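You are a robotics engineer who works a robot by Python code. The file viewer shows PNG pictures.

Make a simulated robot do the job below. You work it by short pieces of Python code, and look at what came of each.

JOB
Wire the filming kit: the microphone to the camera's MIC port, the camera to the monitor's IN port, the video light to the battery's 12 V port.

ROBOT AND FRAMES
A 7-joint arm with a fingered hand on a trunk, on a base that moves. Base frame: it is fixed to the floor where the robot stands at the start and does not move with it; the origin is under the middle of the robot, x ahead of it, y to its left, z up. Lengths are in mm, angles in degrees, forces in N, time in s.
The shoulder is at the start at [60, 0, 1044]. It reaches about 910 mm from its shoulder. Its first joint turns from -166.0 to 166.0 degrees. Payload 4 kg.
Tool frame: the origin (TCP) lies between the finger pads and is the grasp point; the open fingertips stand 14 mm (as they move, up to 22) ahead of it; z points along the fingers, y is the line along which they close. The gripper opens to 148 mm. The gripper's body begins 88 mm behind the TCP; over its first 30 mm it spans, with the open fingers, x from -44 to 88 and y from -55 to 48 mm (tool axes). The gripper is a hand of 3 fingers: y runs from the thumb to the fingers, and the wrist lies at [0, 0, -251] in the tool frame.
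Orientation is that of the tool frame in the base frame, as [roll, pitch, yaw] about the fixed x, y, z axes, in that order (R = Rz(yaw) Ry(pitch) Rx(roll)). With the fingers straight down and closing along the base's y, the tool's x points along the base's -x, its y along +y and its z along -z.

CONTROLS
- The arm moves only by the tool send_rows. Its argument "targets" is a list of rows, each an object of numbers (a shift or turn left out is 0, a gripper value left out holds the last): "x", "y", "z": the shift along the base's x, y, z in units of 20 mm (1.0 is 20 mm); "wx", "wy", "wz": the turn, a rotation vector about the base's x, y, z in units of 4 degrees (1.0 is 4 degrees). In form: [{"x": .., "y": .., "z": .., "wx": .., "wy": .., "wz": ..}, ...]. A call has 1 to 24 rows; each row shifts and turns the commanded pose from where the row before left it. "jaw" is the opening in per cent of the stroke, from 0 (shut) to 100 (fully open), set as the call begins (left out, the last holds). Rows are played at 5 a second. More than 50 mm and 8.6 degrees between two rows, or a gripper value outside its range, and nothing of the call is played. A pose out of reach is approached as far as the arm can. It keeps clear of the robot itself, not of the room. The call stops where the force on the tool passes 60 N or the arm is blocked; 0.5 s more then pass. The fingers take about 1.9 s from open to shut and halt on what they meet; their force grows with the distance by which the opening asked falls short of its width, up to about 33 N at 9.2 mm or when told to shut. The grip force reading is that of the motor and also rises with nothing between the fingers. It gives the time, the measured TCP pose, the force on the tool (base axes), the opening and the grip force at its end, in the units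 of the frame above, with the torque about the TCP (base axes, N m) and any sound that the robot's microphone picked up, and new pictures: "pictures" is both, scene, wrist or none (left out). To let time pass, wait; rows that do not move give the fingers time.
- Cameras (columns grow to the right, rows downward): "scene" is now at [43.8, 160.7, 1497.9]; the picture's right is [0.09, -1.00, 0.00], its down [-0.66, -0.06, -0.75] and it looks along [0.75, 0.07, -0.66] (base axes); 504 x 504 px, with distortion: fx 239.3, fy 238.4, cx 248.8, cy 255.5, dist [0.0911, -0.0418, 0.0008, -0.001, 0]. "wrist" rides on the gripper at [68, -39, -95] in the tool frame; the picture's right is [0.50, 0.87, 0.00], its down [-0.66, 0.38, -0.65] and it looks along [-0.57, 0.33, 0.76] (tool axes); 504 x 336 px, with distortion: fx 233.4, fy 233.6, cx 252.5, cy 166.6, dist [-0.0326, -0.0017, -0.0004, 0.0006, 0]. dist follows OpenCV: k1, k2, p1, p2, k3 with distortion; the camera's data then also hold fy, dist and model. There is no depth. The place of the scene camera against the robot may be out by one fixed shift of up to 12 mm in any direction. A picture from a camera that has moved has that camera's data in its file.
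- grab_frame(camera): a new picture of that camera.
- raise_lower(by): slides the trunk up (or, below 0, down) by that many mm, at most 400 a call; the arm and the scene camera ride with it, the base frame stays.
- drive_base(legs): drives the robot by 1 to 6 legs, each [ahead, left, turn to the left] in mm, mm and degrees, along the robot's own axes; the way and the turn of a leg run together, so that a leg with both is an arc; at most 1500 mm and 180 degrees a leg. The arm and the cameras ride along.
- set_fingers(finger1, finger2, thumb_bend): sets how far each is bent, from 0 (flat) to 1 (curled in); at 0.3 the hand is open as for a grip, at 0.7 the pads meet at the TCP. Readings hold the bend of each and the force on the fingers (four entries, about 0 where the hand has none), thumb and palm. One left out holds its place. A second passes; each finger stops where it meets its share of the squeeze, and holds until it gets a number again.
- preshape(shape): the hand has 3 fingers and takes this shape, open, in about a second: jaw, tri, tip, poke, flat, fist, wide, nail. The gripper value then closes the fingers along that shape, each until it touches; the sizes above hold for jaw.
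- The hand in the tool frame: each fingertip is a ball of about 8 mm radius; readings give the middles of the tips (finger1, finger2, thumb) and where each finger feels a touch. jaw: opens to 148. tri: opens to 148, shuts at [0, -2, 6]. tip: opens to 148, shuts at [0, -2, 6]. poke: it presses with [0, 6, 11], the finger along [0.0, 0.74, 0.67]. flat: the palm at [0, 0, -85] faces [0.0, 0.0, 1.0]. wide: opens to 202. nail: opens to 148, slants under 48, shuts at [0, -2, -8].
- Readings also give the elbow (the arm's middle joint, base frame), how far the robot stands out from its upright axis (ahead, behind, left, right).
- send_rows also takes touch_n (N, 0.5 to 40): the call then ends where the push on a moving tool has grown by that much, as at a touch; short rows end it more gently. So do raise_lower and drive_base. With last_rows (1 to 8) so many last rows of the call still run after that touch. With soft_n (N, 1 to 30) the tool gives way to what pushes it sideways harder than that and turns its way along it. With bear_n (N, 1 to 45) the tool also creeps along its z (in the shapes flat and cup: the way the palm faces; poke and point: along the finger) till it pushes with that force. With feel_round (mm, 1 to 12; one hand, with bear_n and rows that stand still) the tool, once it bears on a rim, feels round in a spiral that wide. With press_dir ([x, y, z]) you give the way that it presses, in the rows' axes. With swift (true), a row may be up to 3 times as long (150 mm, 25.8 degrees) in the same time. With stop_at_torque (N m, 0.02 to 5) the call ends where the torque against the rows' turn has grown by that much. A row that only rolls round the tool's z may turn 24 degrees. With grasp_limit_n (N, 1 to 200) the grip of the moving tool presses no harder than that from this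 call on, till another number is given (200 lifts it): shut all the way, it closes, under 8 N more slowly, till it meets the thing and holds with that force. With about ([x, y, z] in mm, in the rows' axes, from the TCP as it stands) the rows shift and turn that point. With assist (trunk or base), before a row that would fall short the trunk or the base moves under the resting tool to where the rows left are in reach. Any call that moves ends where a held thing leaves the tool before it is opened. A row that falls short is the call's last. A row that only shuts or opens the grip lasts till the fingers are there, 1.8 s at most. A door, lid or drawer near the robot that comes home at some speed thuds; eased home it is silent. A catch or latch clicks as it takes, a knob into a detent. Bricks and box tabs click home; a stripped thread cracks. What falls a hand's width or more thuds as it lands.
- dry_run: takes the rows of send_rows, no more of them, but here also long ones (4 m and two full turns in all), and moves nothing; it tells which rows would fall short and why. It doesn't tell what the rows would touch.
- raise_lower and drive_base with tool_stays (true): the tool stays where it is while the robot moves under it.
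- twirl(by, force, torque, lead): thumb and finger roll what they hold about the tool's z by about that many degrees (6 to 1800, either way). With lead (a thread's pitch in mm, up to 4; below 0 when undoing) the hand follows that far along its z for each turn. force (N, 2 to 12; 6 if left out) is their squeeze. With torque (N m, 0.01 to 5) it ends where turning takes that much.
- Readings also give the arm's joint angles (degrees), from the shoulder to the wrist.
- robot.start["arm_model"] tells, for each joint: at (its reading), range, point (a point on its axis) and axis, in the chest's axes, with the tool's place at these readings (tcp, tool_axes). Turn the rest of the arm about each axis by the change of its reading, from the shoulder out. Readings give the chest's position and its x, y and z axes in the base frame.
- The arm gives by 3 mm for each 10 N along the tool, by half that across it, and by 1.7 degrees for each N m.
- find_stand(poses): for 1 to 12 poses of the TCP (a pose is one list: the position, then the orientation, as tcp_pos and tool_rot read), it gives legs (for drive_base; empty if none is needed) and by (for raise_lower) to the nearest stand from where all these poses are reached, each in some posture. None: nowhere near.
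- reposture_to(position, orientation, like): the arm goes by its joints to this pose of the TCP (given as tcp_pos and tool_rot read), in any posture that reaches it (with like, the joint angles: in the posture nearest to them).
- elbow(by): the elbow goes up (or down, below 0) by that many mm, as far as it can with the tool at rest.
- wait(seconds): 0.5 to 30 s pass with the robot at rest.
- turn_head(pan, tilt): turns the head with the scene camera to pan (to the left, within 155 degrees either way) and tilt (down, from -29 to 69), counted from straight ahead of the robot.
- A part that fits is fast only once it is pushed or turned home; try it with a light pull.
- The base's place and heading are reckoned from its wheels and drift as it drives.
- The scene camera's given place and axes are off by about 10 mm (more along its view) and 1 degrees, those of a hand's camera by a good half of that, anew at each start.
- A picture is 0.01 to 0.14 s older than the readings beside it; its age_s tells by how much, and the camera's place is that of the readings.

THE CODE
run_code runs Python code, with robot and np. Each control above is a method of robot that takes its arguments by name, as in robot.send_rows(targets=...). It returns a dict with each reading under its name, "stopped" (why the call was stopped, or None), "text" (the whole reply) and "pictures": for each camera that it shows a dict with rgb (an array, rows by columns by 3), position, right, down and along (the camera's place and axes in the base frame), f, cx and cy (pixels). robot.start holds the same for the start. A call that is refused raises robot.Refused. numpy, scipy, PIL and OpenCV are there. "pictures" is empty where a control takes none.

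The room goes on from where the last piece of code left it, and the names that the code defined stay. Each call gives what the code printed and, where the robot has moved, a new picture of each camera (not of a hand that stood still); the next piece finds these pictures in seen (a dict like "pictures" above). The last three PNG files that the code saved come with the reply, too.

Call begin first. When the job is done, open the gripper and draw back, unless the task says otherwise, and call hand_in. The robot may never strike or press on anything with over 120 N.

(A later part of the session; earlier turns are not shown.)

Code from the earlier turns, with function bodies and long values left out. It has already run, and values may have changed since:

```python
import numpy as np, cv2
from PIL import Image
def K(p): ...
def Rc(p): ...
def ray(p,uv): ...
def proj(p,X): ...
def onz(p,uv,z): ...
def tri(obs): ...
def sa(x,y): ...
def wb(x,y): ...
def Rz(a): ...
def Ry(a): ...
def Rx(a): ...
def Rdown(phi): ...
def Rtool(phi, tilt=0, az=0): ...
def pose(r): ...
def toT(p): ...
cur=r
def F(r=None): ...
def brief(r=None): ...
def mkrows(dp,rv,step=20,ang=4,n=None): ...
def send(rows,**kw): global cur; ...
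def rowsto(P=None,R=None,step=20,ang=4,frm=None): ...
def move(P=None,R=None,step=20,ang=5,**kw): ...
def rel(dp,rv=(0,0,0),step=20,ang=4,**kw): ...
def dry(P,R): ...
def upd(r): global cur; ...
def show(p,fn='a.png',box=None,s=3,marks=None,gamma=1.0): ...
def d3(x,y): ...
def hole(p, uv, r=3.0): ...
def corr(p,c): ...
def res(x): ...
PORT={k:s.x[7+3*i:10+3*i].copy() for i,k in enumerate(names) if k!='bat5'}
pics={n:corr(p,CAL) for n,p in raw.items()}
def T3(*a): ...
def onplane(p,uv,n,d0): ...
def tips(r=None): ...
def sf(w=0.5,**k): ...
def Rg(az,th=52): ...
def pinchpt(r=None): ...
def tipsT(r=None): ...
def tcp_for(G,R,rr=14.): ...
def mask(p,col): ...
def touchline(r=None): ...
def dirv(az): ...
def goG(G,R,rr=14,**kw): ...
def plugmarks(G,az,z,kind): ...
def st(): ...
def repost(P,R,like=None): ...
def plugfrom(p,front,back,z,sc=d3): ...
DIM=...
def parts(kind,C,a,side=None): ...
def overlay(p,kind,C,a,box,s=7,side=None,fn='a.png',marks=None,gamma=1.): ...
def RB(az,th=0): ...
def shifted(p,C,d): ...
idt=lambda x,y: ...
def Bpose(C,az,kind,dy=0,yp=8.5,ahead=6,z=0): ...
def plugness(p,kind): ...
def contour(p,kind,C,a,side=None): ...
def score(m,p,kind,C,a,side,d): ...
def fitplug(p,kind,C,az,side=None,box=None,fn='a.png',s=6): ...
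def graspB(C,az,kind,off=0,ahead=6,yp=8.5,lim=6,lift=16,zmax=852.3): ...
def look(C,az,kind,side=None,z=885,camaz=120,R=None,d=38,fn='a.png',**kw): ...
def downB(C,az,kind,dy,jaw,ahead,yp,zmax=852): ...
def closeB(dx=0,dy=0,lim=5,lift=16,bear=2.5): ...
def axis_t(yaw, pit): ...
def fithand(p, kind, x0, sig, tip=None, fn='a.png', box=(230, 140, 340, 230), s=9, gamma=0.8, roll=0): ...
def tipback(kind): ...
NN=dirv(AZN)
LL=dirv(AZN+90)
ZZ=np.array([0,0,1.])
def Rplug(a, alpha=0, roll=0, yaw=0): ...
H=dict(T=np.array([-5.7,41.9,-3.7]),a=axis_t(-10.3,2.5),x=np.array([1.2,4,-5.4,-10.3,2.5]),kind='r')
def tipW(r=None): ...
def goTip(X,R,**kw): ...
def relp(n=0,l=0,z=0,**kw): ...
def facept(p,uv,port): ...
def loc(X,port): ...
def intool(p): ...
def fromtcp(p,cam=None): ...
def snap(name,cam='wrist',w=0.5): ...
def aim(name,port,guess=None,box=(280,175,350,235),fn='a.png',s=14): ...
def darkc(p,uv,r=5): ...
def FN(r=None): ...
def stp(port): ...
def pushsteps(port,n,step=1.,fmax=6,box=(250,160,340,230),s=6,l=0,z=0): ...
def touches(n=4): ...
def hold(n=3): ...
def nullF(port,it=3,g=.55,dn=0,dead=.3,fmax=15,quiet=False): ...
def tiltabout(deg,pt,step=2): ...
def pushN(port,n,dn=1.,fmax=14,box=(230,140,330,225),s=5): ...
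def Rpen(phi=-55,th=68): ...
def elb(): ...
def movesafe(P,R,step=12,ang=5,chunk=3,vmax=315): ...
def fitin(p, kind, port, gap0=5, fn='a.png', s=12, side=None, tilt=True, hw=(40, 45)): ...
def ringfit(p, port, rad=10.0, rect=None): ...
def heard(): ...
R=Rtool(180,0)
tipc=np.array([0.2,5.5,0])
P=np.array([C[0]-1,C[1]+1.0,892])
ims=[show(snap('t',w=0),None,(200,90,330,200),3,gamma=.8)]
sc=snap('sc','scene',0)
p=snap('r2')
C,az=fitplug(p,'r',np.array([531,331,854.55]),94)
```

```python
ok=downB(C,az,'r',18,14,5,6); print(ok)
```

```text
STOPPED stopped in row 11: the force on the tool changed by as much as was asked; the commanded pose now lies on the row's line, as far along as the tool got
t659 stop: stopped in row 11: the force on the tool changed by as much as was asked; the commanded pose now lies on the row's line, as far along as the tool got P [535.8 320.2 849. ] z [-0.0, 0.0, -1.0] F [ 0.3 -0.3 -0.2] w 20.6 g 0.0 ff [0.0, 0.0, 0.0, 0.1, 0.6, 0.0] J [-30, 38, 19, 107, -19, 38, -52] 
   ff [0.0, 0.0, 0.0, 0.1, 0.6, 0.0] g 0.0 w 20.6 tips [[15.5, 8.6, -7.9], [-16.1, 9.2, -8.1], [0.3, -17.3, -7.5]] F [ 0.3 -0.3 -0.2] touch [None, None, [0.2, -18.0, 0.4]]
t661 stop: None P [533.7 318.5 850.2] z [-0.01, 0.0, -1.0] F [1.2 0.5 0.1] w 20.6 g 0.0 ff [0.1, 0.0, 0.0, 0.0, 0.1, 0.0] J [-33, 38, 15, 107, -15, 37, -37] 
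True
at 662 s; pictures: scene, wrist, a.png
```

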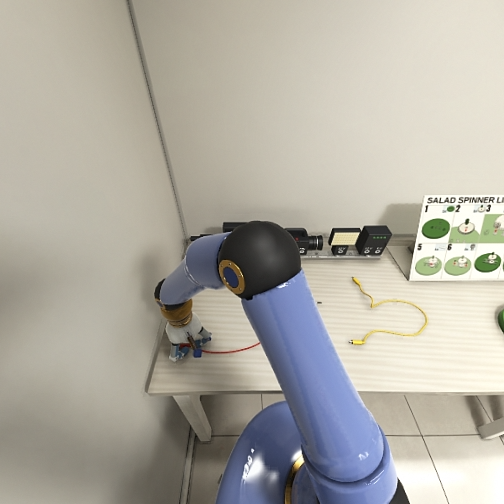

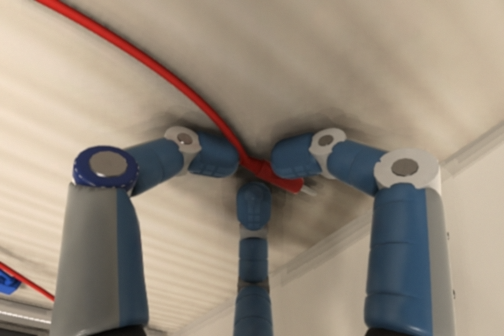

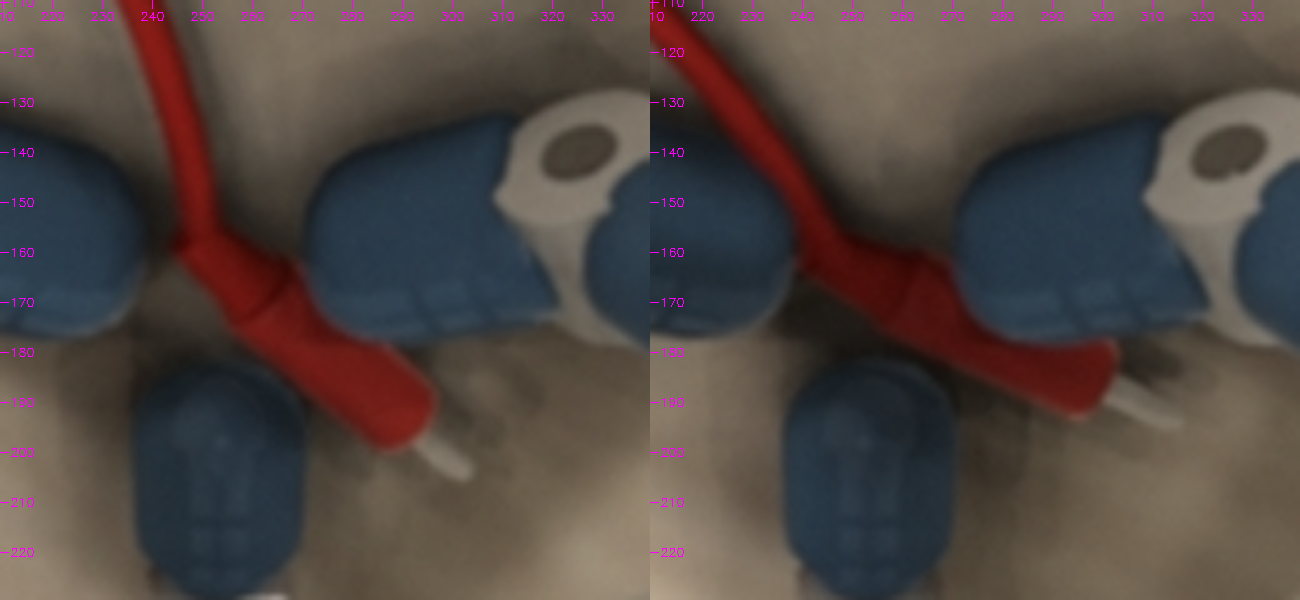

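```python
def intoolfit(name,kind,C,az,**kw):
    p=pics[name]; C2,a2=fitplug(p,kind,C,az,**kw); P,R=p['tcp']
    a=R.T@dirv(a2); rear=R.T@(C2-dirv(a2)*DIM[kind]['L']/2-P); print('rear in tool',rear,'yaw %.1f'%np.degrees(np.arctan2(a[0],a[1]))); return C2,a2,rear
_=intoolfit('g1','r',C,az)
```

```text
fit [531.  330.2 854.5] az 92.1 score 82 moved [-0.9 -2.2  0. ]
rear in tool [ 2.8 -0.6 -4. ] yaw -1.9
at 662 s; pictures: a.png
```

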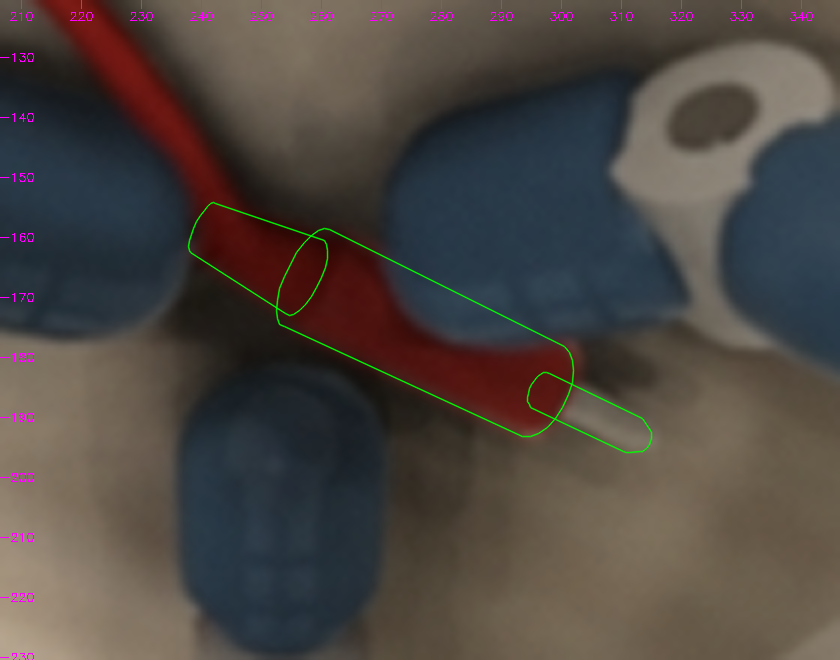

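```python
closeB(dx=1.5)
p=snap('h1'); x,T,a=fithand(p,'r',[1.2,2.3,-4.9,-10,1],[1,3,.7,15,4],fn='b.png')
```

```text
t665 stop: None P [533.3 319.6 850. ] z [-0.01, 0.0, -1.0] F [ 0.  -0.1  2.6] w 8.9 g 4.8 ff [4.7, 3.5, 0.0, 0.1, 3.0, 0.0] J [-33, 38, 15, 107, -15, 37, -37] 
   ff [4.7, 3.5, 0.0, 0.1, 3.0, 0.0] g 4.8 w 8.9 tips [[10.6, 5.4, -7.4], [-10.4, 5.5, -8.5], [-0.8, -12.4, -9.0]] F [ 0.  -0.1  2.6] touch [[4.8, 6.2, -7.3], [-5.2, 6.6, -6.5], [1.3, -6.3, -7.2]]
   ff [3.4, 3.1, 0.1, 0.0, 1.6, 0.1] g 4.6 w 7.4 tips [[9.9, 5.2, -9.0], [-9.8, 4.5, -9.0], [0.6, -9.5, -9.7]] F [-0.4 -0.6 -0.2] touch [[5.0, 4.4, -6.4], [-3.3, 6.7, -4.5], [1.0, -4.0, -7.1]]
   ff [3.4, 3.1, 0.0, 0.0, 1.7, 0.0] g 4.6 w 7.4 tips [[9.9, 5.2, -9.0], [-9.8, 4.5, -9.0], [0.6, -9.5, -9.7]] F [ 0.3 -0.2 -0.4] touch [[5.4, 5.2, -5.8], [-4.0, 6.2, -5.6], [0.6, -4.1, -6.2]]
in hand [  1.7   3.6  -4.6 -17.3   3.1] tip [-9.8 40.5 -2.6] [[304.6 204.7]]
at 667 s; pictures: scene, wrist, a.png, b.png
```

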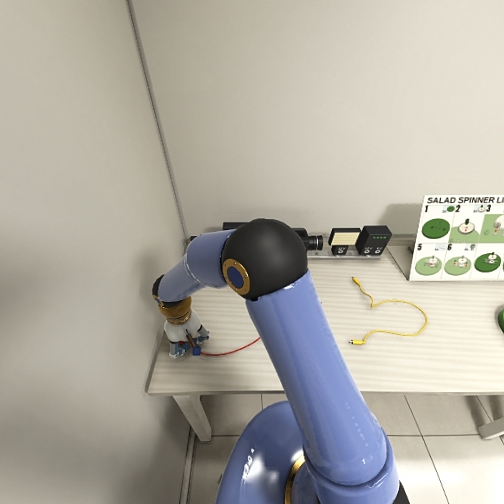

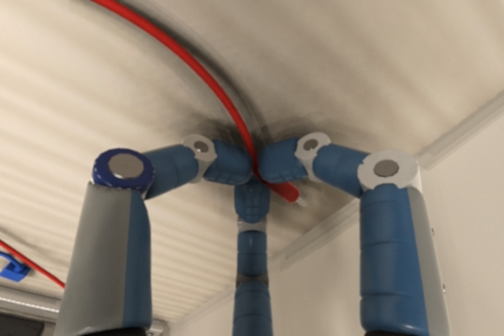

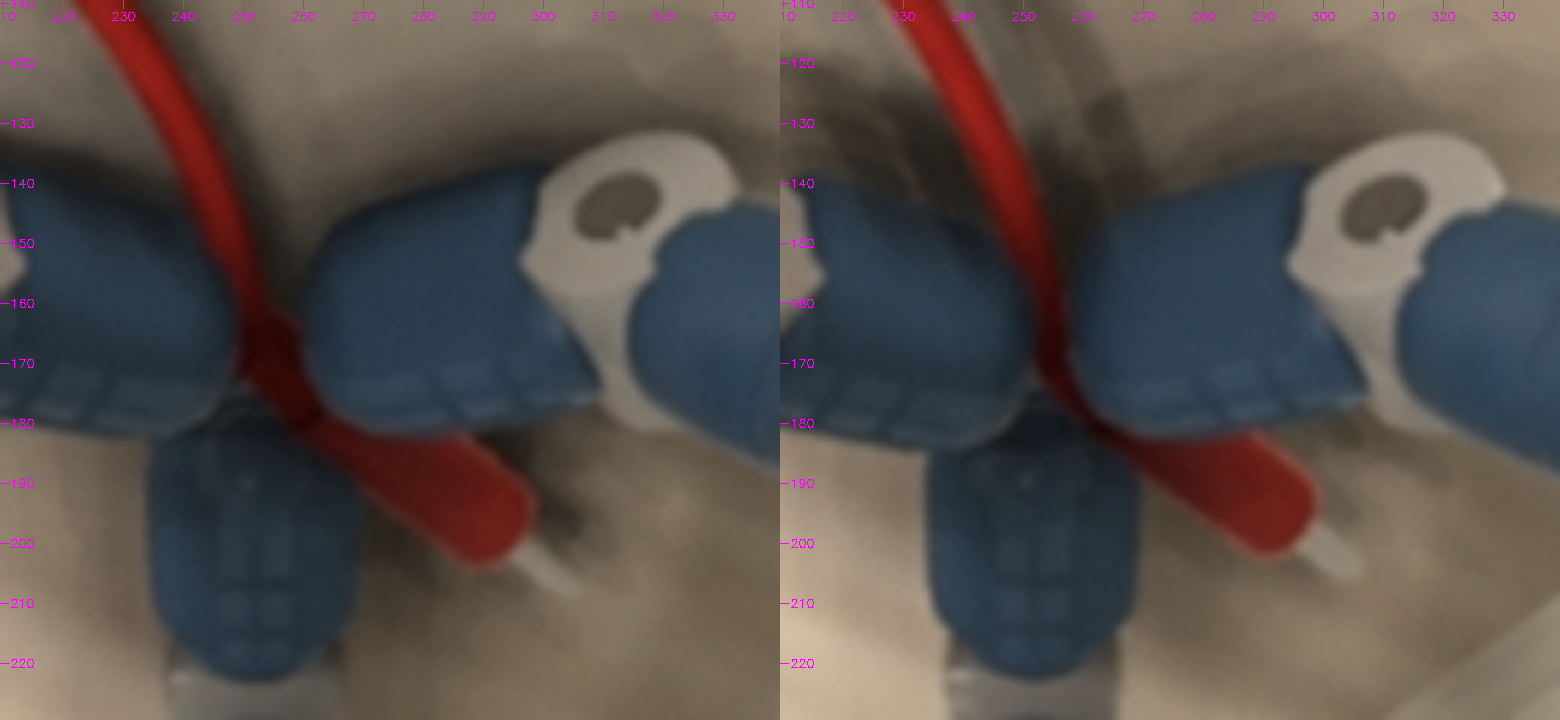

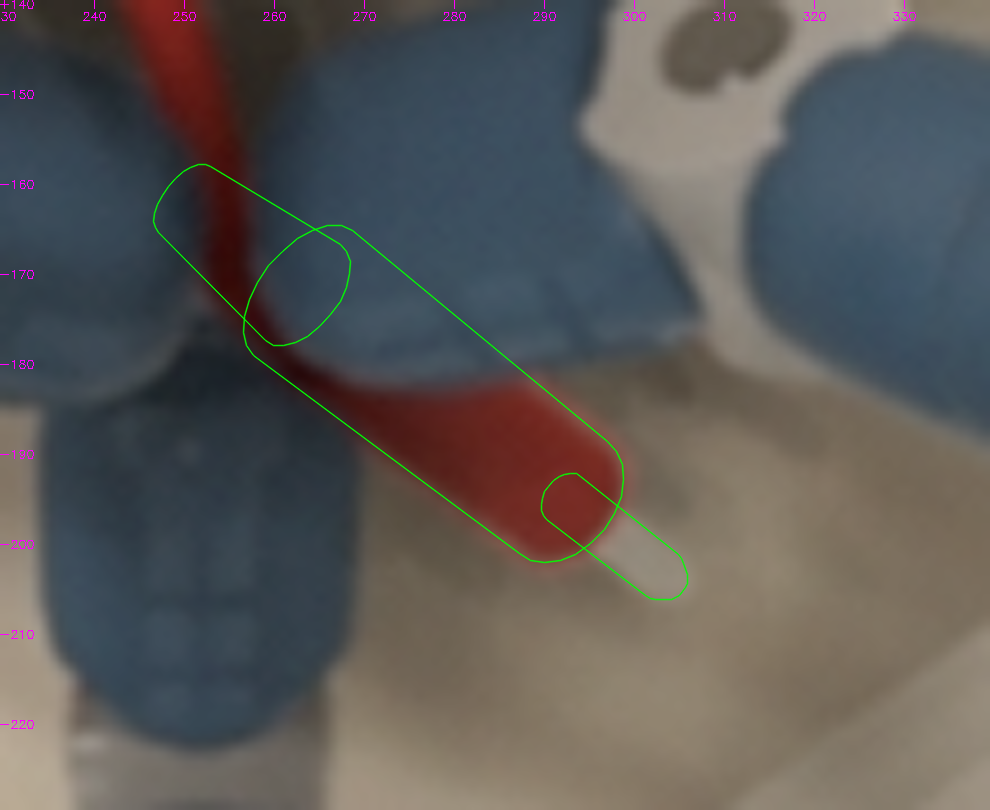

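```python
H.update(T=T,a=a,x=x,kind='r')
sc0=snap('sc0','scene',0)
movesafe(np.array([525,310,940.]),RB(80),step=8,ang=3); st()
movesafe(np.array([490,290,1040.]),RB(40),step=10,ang=4); st()
p=snap('c1'); show(p,'a.png',None,2,gamma=.8)
show(snap('sc','scene',0),'c.png',(140,200,460,400),4)
```

```text
elbow [ 356.1  102.4 1381.1]
t670 stop: None P [524.7 311.  941.4] z [-0.0, -0.0, -1.0] F [-0.3 -0.  -0.6] w 7.4 g 5.3 ff [3.8, 3.5, 0.1, 0.1, 1.4, 0.0] J [-33, 26, 15, 107, -9, 48, -28] 
   ff [3.8, 3.5, 0.1, 0.1, 1.4, 0.0] g 5.3 w 7.4 tips [[9.9, 5.2, -9.0], [-10.1, 5.1, -9.2], [0.6, -9.5, -9.7]] F [-0.3 -0.  -0.6] touch [[4.2, 5.1, -6.1], [-3.9, 6.0, -4.8], [0.8, -4.5, -7.8]]
elbow [ 288.6   62.9 1416.8]
t675 stop: None P [ 490.7  288.5 1039.4] z [0.0, 0.0, -1.0] F [ 0.5  0.4 -0.4] w 7.2 g 4.6 ff [4.1, 3.5, 0.1, 0.0, 1.7, 0.1] J [-37, 11, 10, 109, -2, 60, 8] 
   ff [4.1, 3.5, 0.1, 0.0, 1.7, 0.1] g 4.6 w 7.2 tips [[9.9, 5.2, -9.0], [-10.1, 5.1, -9.2], [0.6, -9.5, -9.7]] F [ 0.5  0.4 -0.4] touch [[4.8, 5.3, -6.9], [-2.9, 5.7, -4.1], [0.6, -4.5, -7.1]]
at 675 s; pictures: scene, wrist, a.png, c.png
```

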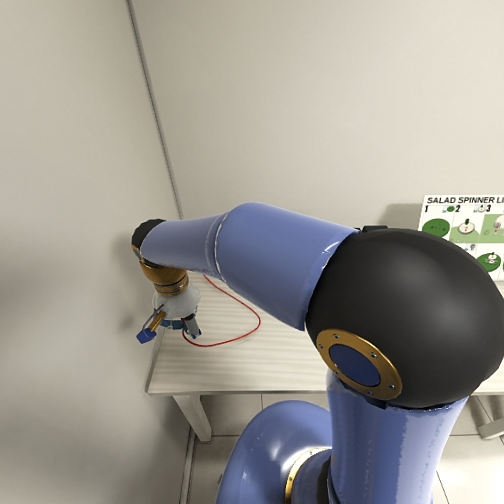

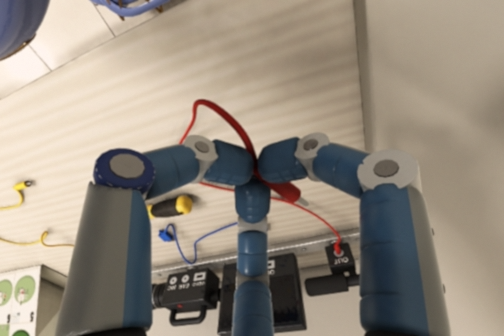

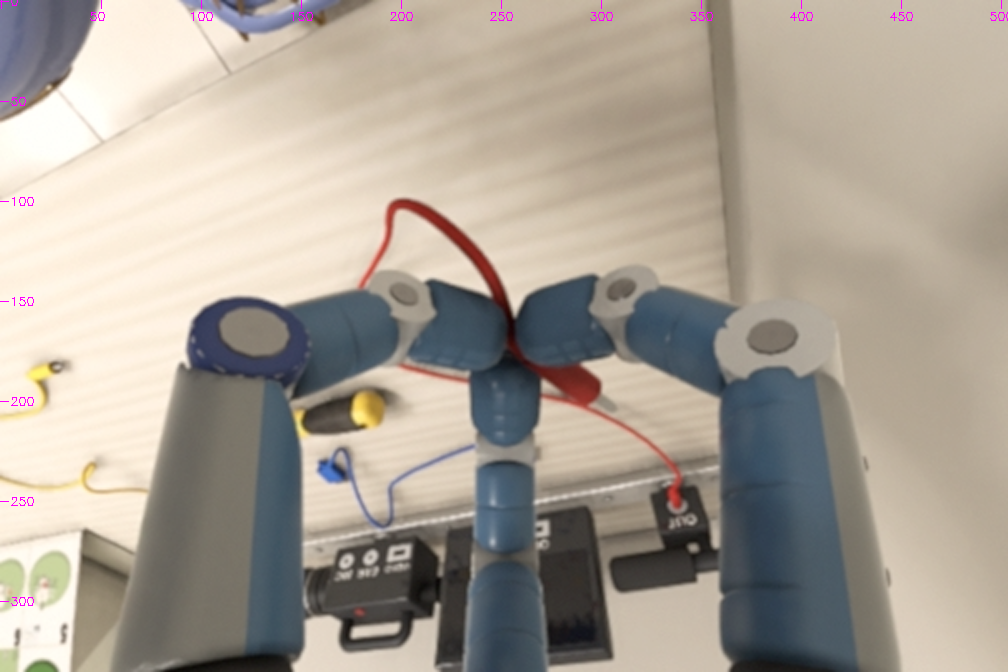

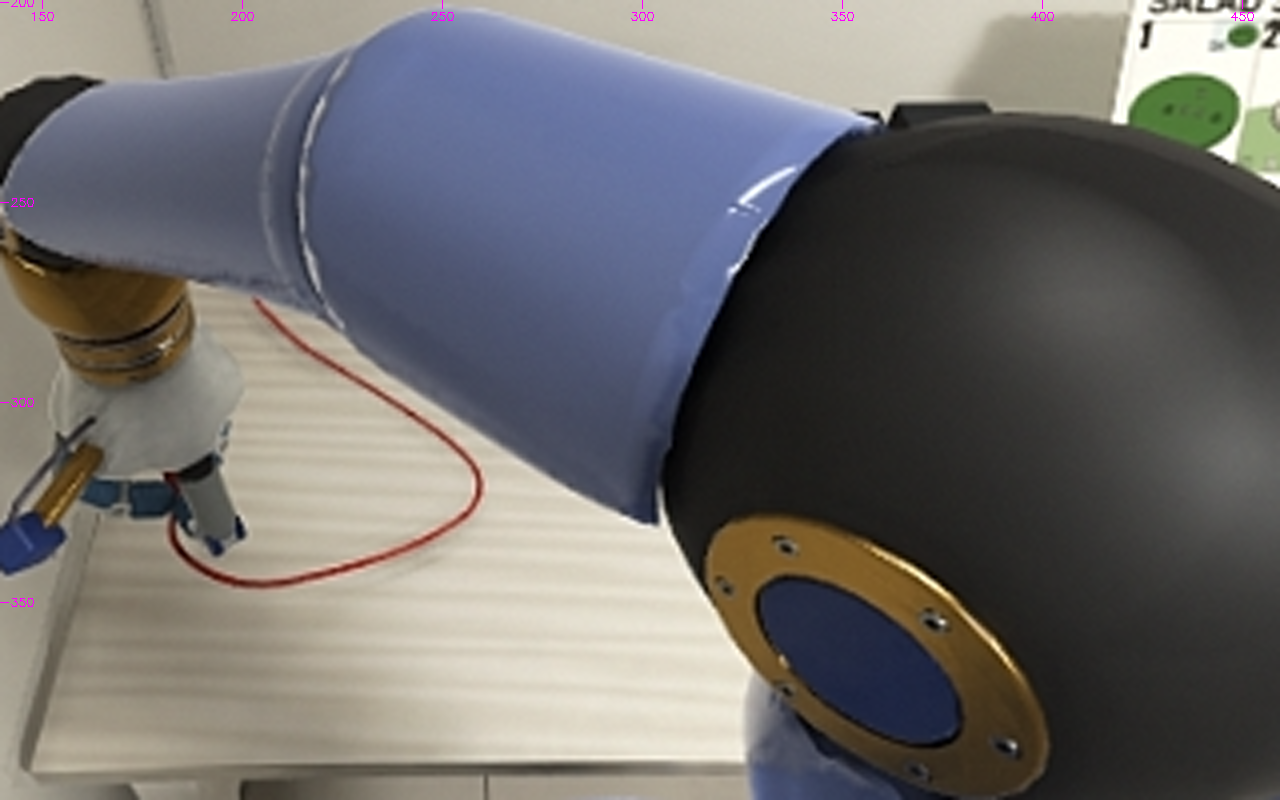

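```python
movesafe(np.array([490,110,1030.]),RB(17),step=14,ang=4); st()
movesafe(np.array([510,-70,950.]),RB(17),step=12,ang=4); st()
p=snap('c2'); show(p,'a.png',None,2,gamma=.8)
show(snap('sc','scene',0),'c.png',(140,200,460,400),4)
```

```text
elbow [ 225.8    2.4 1429.8]
t680 stop: None P [ 490.7  108.  1028.6] z [-0.01, -0.01, -1.0] F [-0.5 -1.  -0.8] w 7.1 g 6.0 ff [4.2, 3.4, 0.0, 0.1, 1.5, 0.0] J [-23, -5, -2, 129, 0, 56, 5] 
   ff [4.2, 3.4, 0.0, 0.1, 1.5, 0.0] g 6.0 w 7.1 tips [[9.9, 5.2, -9.0], [-10.1, 5.1, -9.2], [0.6, -9.5, -9.7]] F [-0.5 -1.  -0.8] touch [[4.9, 5.4, -6.2], [-3.3, 6.6, -4.3], [1.1, -4.1, -7.3]]
elbow [ 281.2   -5.  1424.1]
t686 stop: None P [509.7 -70.6 950.6] z [-0.0, -0.0, -1.0] F [ 0.4 -0.8 -0.4] w 7.2 g 4.9 ff [4.9, 3.2, 0.1, 0.0, 1.3, 0.1] J [-5, 5, -19, 135, 2, 40, -33] 
   ff [4.9, 3.2, 0.1, 0.0, 1.3, 0.1] g 4.9 w 7.2 tips [[9.9, 5.2, -9.0], [-9.5, 4.2, -9.5], [0.6, -9.5, -9.7]] F [ 0.4 -0.8 -0.4] touch [[4.4, 5.3, -5.4], [-3.2, 6.4, -4.8], [0.9, -3.1, -7.4]]
at 687 s; pictures: scene, wrist, a.png, c.png
```

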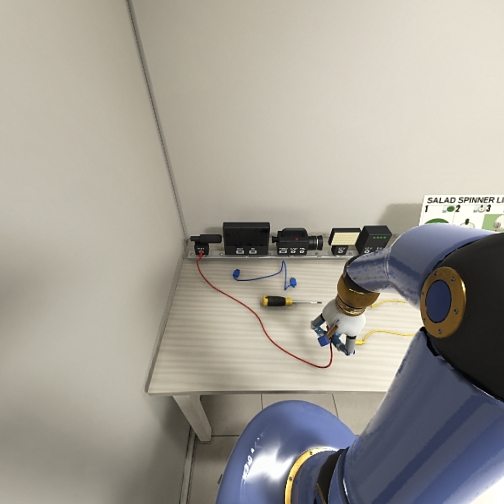

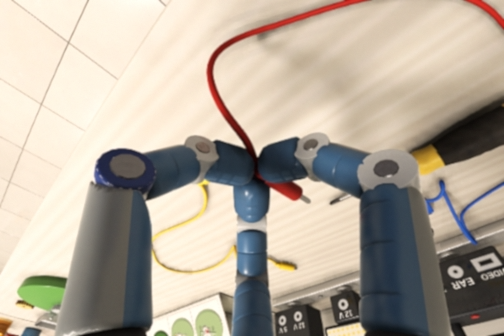

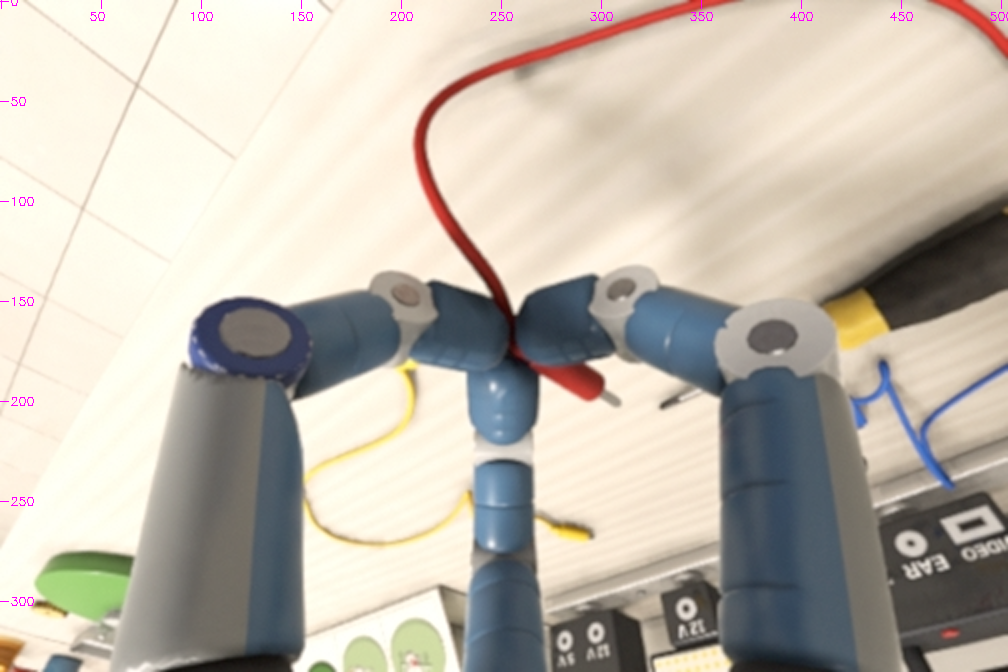

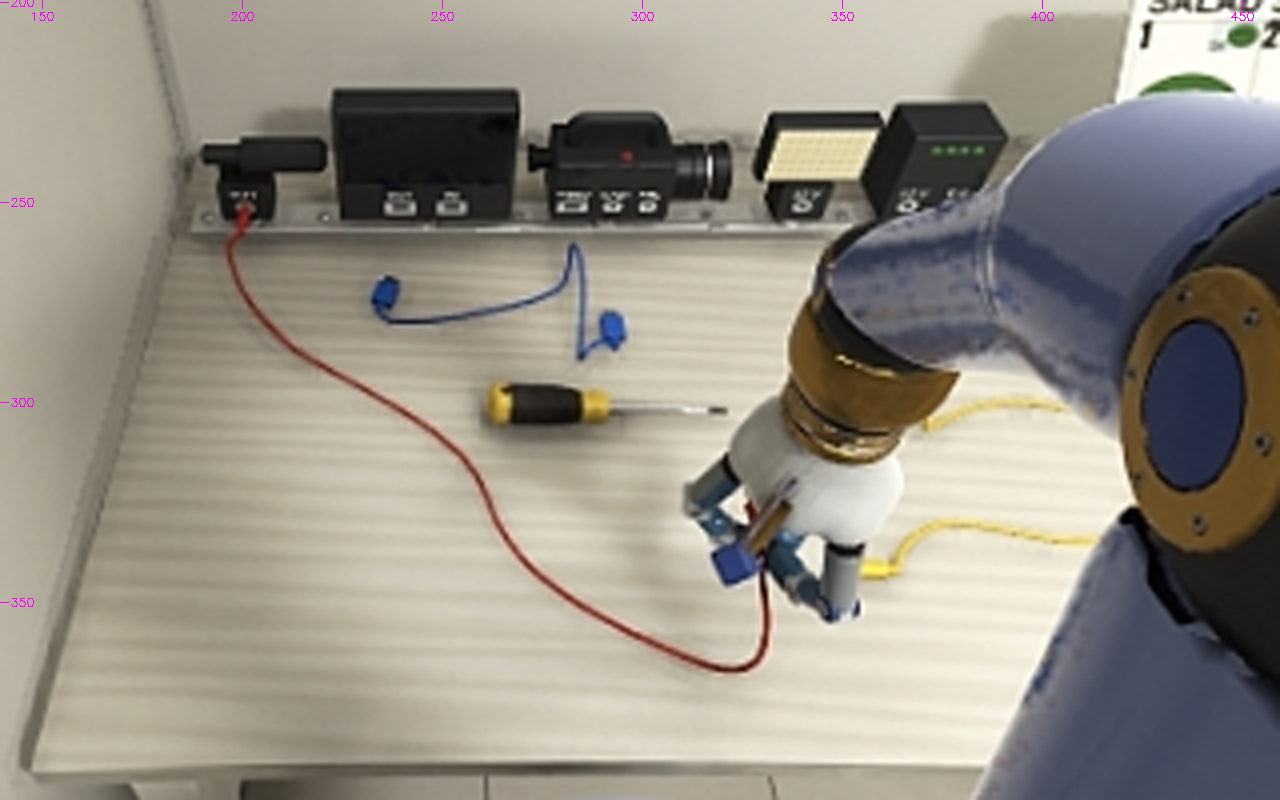

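```python
movesafe(np.array([760,-90,955.]),RB(17),step=12,ang=4); st()
movesafe(np.array([815,-60,905.]),RB(17,8),step=8,ang=4); st()
p=snap('c3'); show(p,'a.png',None,2,gamma=.8,marks=proj(p,np.array([PORT['MIC'],PORT['EAR'],PORT['VID']])))
x,T,a=fithand(p,'r',H['x'],[1,2,.7,10,5],fn='b.png'); H.update(T=T,a=a,x=x)
show(snap('sc','scene',0),'c.png',(140,200,460,400),4)
```

```text
elbow [ 467.9   -8.5 1319.4]
t694 stop: None P [761.5 -91.  955.6] z [0.0, -0.0, -1.0] F [0.2 0.4 0.3] w 5.7 g 3.7 ff [4.1, 2.5, 0.1, 0.1, 0.9, 0.0] J [-1, 42, -16, 76, 12, 64, -34] 
   ff [4.1, 2.5, 0.1, 0.1, 0.9, 0.0] g 3.7 w 5.7 tips [[10.2, 5.1, -8.6], [-8.6, 3.8, -8.7], [-0.7, -9.0, -9.3]] F [0.2 0.4 0.3] touch [[3.9, 6.5, -4.7], [-3.0, 4.6, -4.2], [0.2, -2.2, -7.2]]
elbow [ 495.3   -5.6 1285. ]
t698 stop: None P [814.2 -61.7 904.8] z [0.13, 0.04, -0.99] F [-0.5  0.3  0.2] w 5.7 g 3.5 ff [4.0, 2.6, 0.0, 0.0, 1.0, 0.0] J [0, 49, -13, 73, 16, 53, -34] 
   ff [4.0, 2.6, 0.0, 0.0, 1.0, 0.0] g 3.5 w 5.7 tips [[10.2, 5.1, -8.6], [-8.6, 3.8, -8.7], [-0.7, -9.0, -9.3]] F [-0.5  0.3  0.2] touch [[3.1, 4.6, -3.8], [-2.8, 5.1, -3.1], [0.6, -3.6, -7.2]]
in hand [  1.5   3.8  -4.5 -10.6   4.1] tip [-5.6 41.7 -1.8] [[310.4 200.4]]
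at 698 s; pictures: scene, wrist, a.png, b.png, c.png
```

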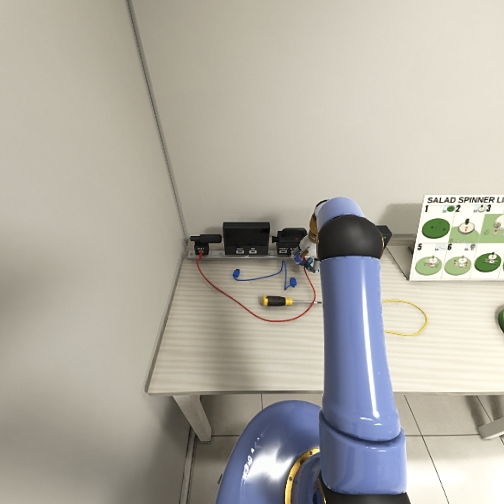

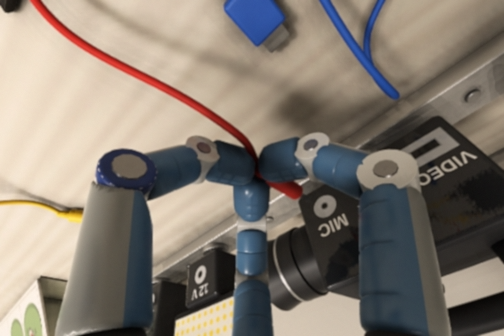

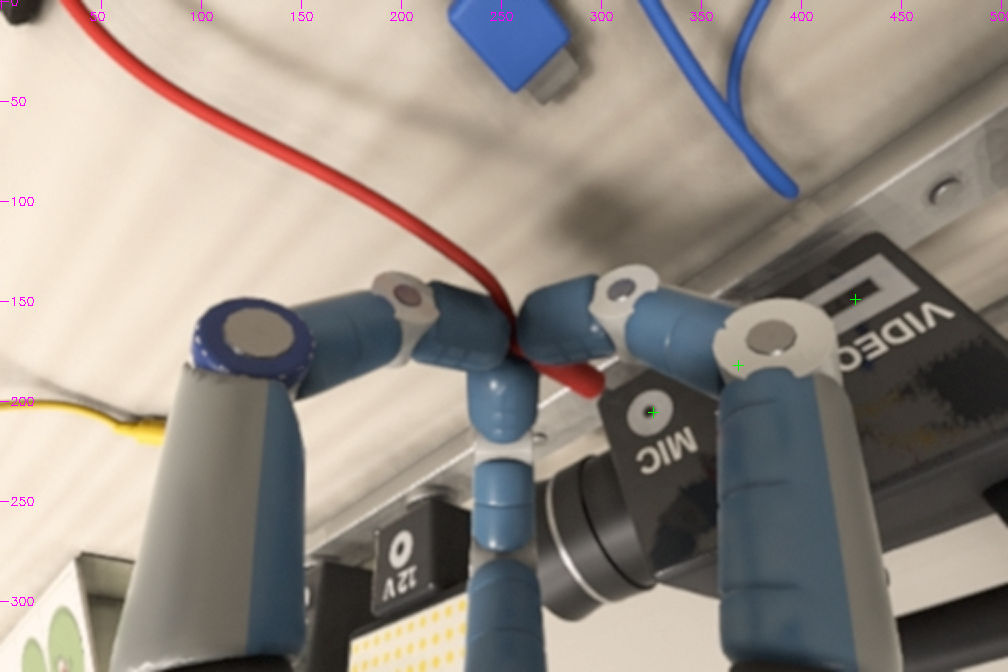

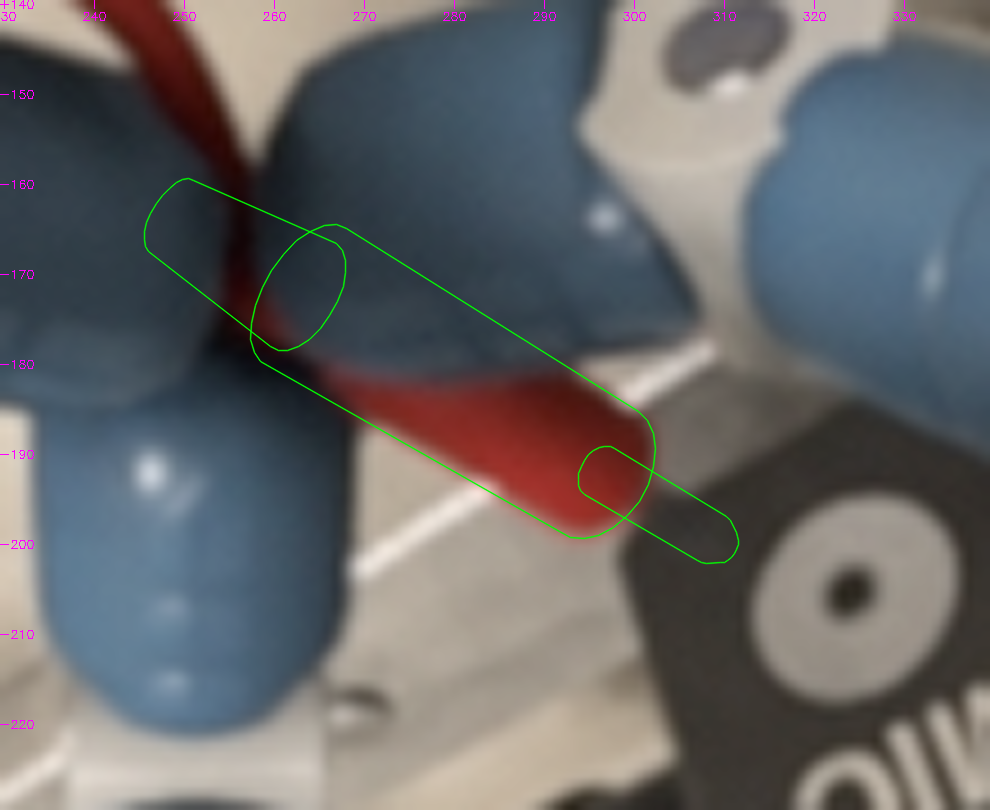

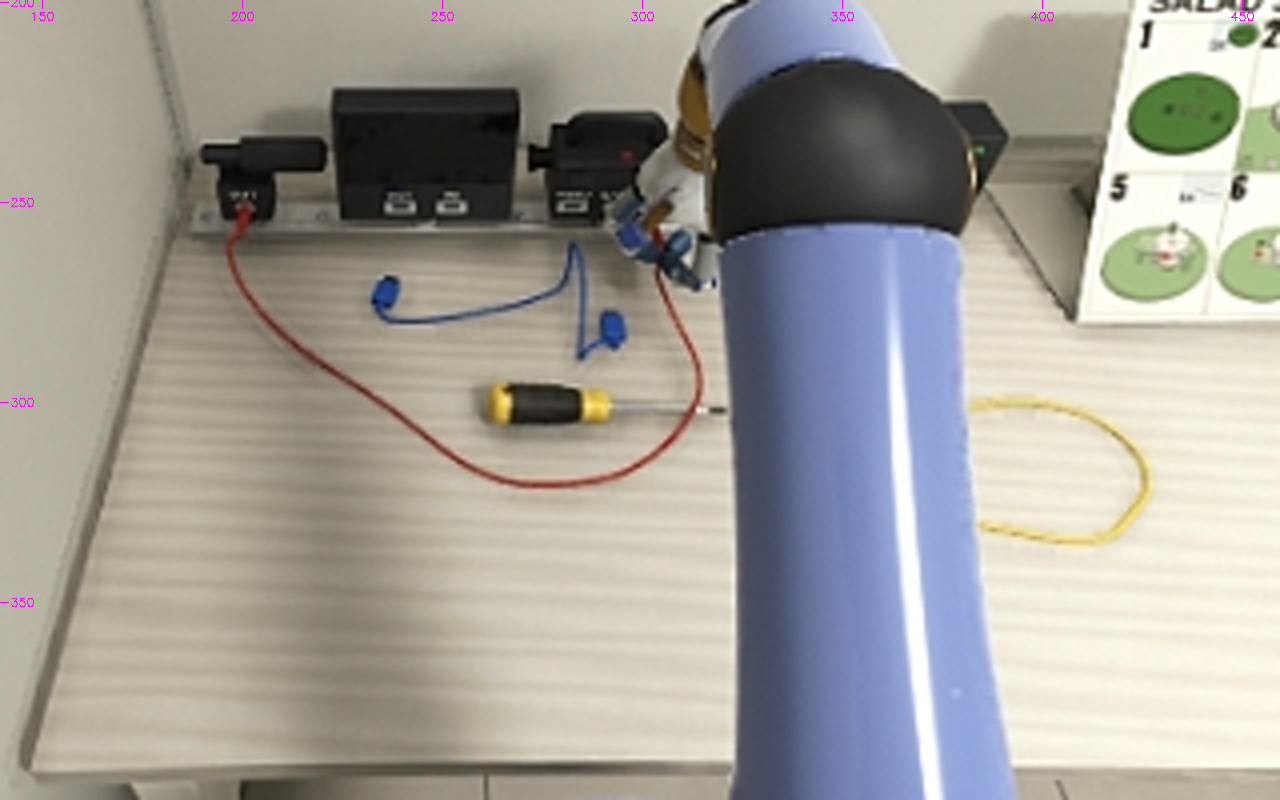

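```python
send([{}]*3,jaw=0,grasp_limit_n=6.5); st()
port=PORT['MIC'].copy()
R=Rplug(H['a'],3,0)
goTip(port-NN*9,R,step=4,ang=3,touch_n=1.5); brief(); st()
p=snap('m1'); x,T,a=fithand(p,'r',H['x'],[1,2,.7,10,5],fn='b.png'); H.update(T=T,a=a,x=x)
uv=darkc(p,proj(p,port)[0],4); X=facept(p,uv,port); print(uv,X,loc(tipW(),X))
show(p,'a.png',(280,175,350,235),14,marks=np.vstack([uv,proj(p,tipW())]),gamma=.7)
```

```text
ff [4.7, 3.5, 0.0, 0.0, 1.9, 0.0] g 4.2 w 4.9 tips [[10.2, 5.9, -8.0], [-8.0, 2.9, -9.0], [-0.7, -9.0, -9.3]] F [-0.2 -0.2 -0.4] touch [[3.4, 5.3, -4.7], [-3.0, 3.6, -3.7], [-0.9, -1.8, -7.5]]
t701 stop: None P [842.5 -60.4 889.2] z [0.12, 0.01, -0.99] F [ 0.3  0.  -0.7] w 4.7 g 4.9 ff [4.9, 3.5, 0.0, 0.0, 1.9, 0.1] J [-2, 55, -15, 63, 16, 56, -26] 
   ff [4.9, 3.5, 0.0, 0.0, 1.9, 0.1] g 4.9 w 4.7 tips [[9.8, 5.2, -7.8], [-8.0, 2.9, -9.0], [-0.7, -9.0, -9.3]] F [ 0.3  0.  -0.7] touch [[3.9, 5.1, -3.5], [-2.7, 4.2, -3.7], [-0.9, -1.8, -7.9]]
in hand [  1.1   4.3  -4.6 -10.7   4.6] tip [-6.  42.1 -1.5] [[310.4 200.7]]
[313.9 205.5] [892.4 -60.7 895. ] [-8.   3.1  1.4]
at 702 s; pictures: scene, wrist, b.png, a.png
```

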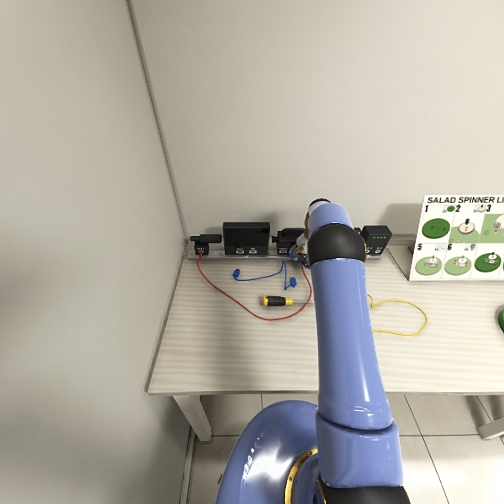

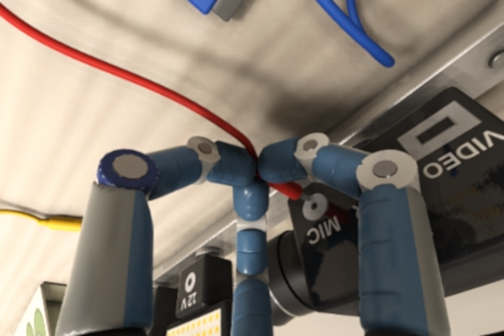

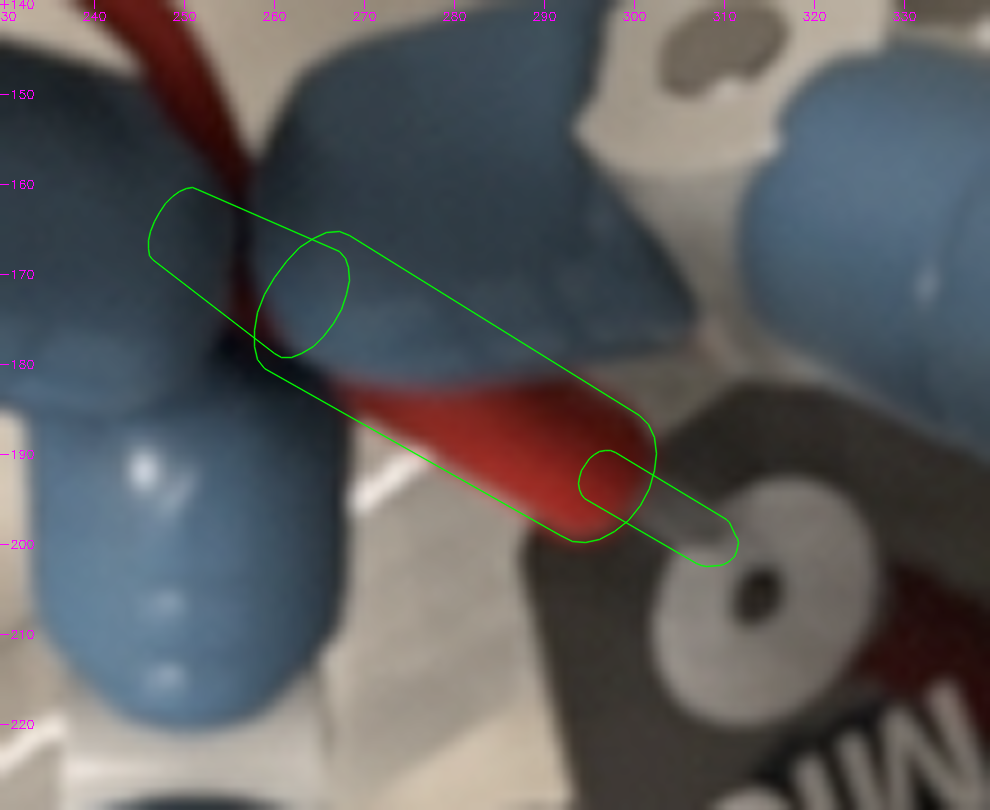

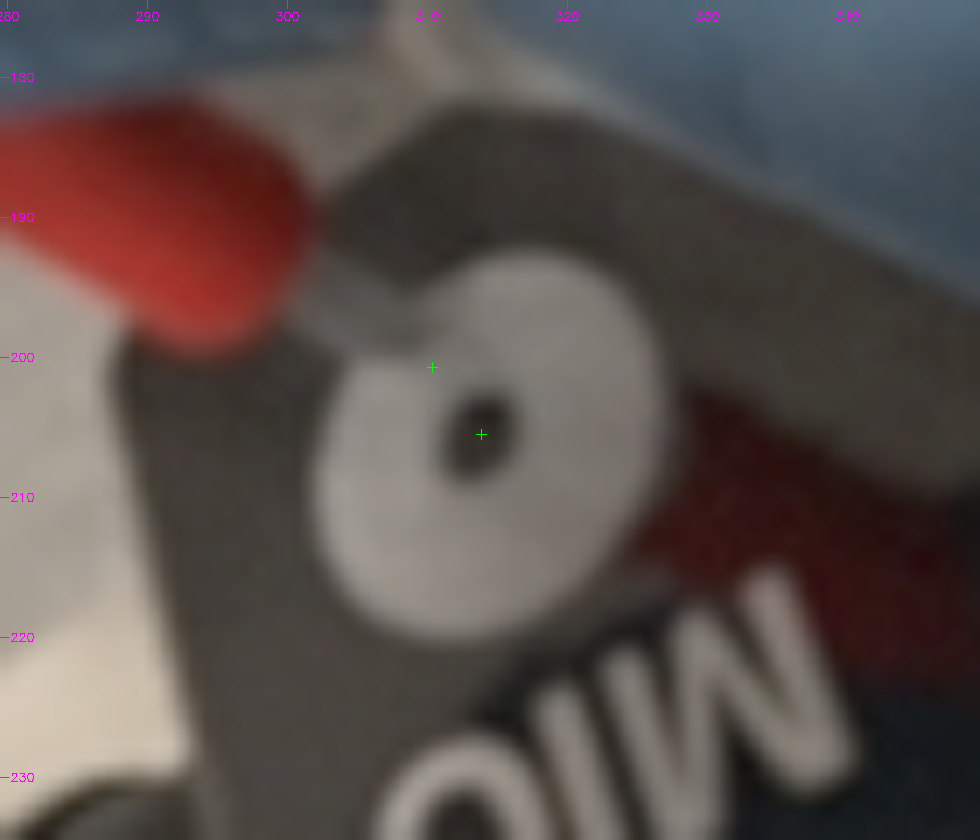

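```python
x,T,a=fithand(p,'r',H['x'],[1,2,.7,10,5],tip=(309.3,198.8),fn='b.png'); H.update(T=T,a=a,x=x)
d=loc(tipW(),X); print(d)
relp(n=-3-d[0],l=-d[1],z=-d[2],step=2,touch_n=1.2)
p=snap('m2'); uv=darkc(p,proj(p,X)[0],4); X=facept(p,uv,port); print(uv,X,loc(tipW(),X)); st()
show(p,'a.png',(280,175,350,235),14,marks=np.vstack([uv,proj(p,tipW())]),gamma=.7)
```

```text
in hand [  0.7   4.7  -4.6 -10.3   6. ] tip [-6.2 42.5 -0.5] [[310.5 199.8]]
[-7.5  3.   0.5]
STOPPED stopped in row 3: the force on the tool changed by as much as was asked; the commanded pose now lies on the row's line, as far along as the tool got
[314.5 204.9] [892.4 -60.1 895.3] [-5.9  1.7 -0.4]
   ff [4.7, 3.3, 0.1, 0.1, 2.4, 0.1] g 4.1 w 4.6 tips [[9.8, 5.2, -7.8], [-8.0, 2.9, -9.0], [-0.7, -9.0, -9.3]] F [-0.8 -0.1 -0.3] touch [[4.1, 5.0, -4.8], [-2.6, 3.2, -4.2], [-0.8, -3.0, -8.2]]
at 703 s; pictures: scene, wrist, b.png, a.png
```

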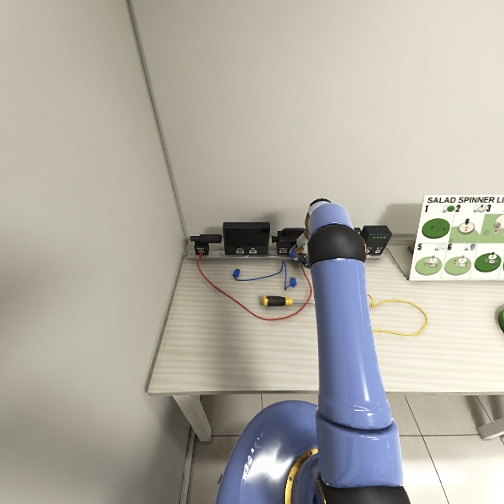

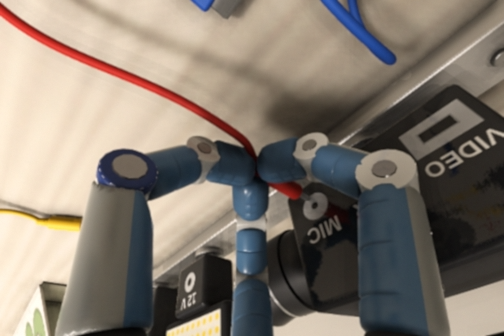

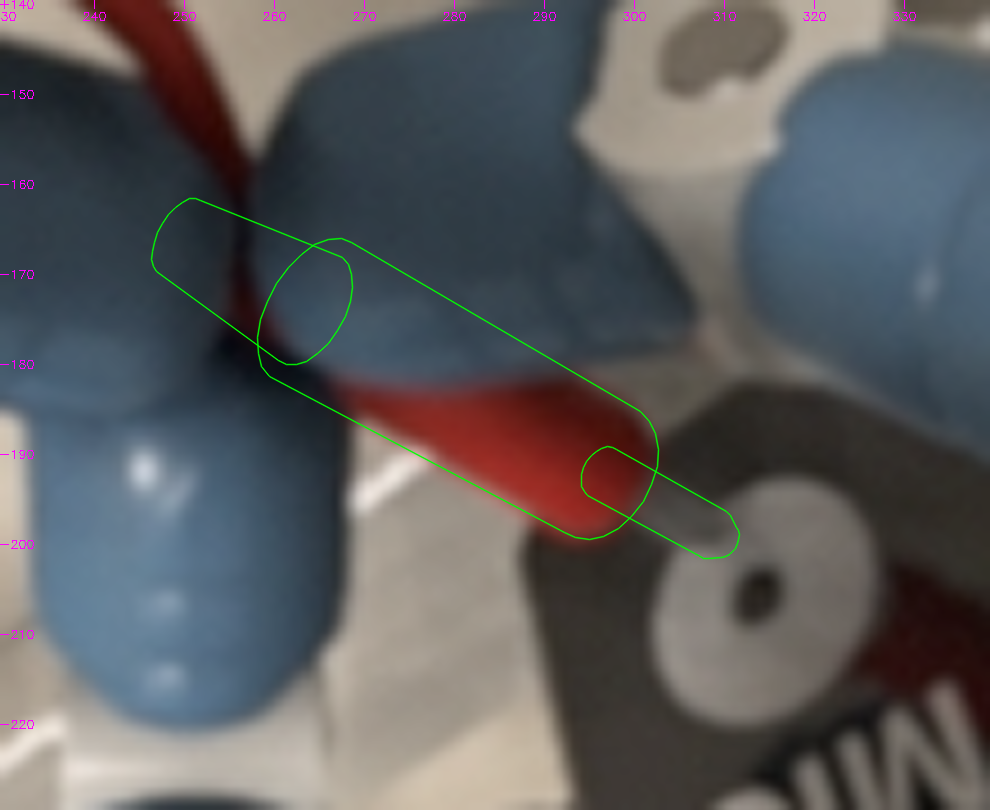

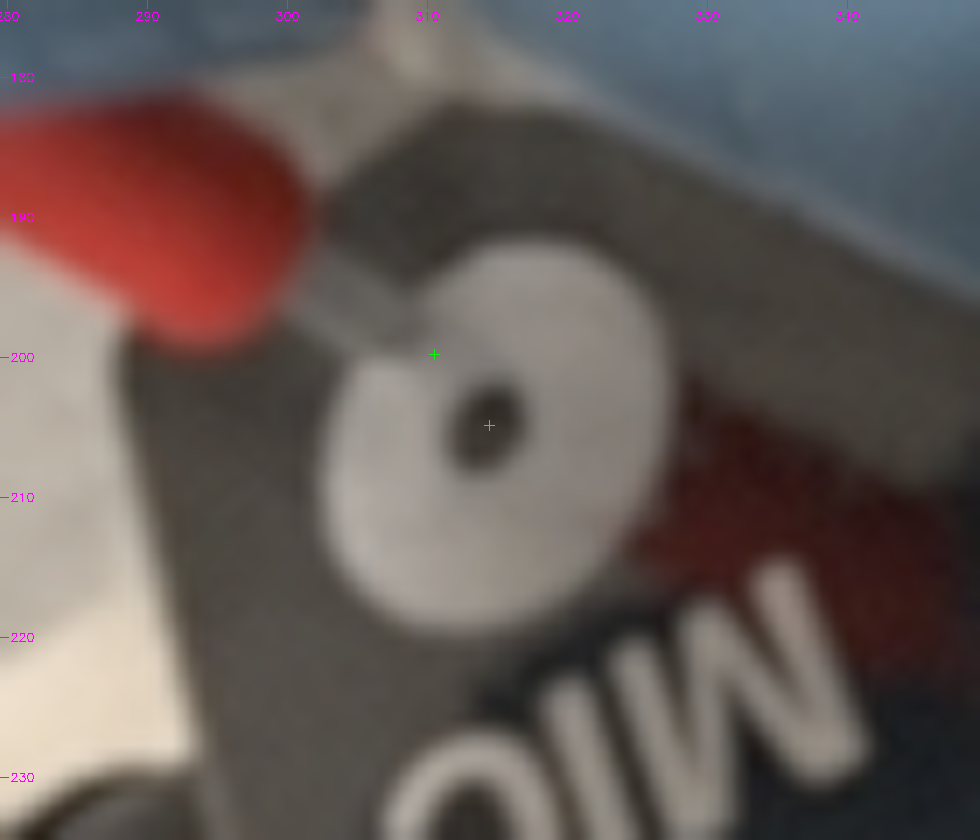

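```python
ringfit(p,X,9.2)
def servo(X,n,name='m',r=4,**kw):
    d=loc(tipW(),X); send(mkrows(NN*(n-d[0])-LL*d[1]-ZZ*d[2],[0,0,0],step=1.5)+[{}]*4,**kw)
    p=snap(name,w=0); uv=darkc(p,proj(p,X)[0],r); X2=facept(p,uv,X); print('hole',uv,X2,'tip rel',loc(tipW(),X2),'F',FN(),cur['finger forces']); return p,uv,X2
p,uv,X=servo(X,-3.5); ringfit(p,X,9.2)
show(p,'a.png',(280,175,350,235),14,marks=np.vstack([uv,proj(p,tipW())]),gamma=.7)
```

```text
ring [892.4 -60.2 895.8] r 9.24 q 0.28
hole [314.7 201.8] [892.4 -60.3 896.1] tip rel [-5.7  0.7  1.3] F [-4.6  0.1  0.3] [6.2, 4.5, 0.0, 0.0, 4.2, 0.0]
ring [892.4 -60.4 896.5] r 9.24 q 0.28
at 704 s; pictures: scene, wrist, a.png
```

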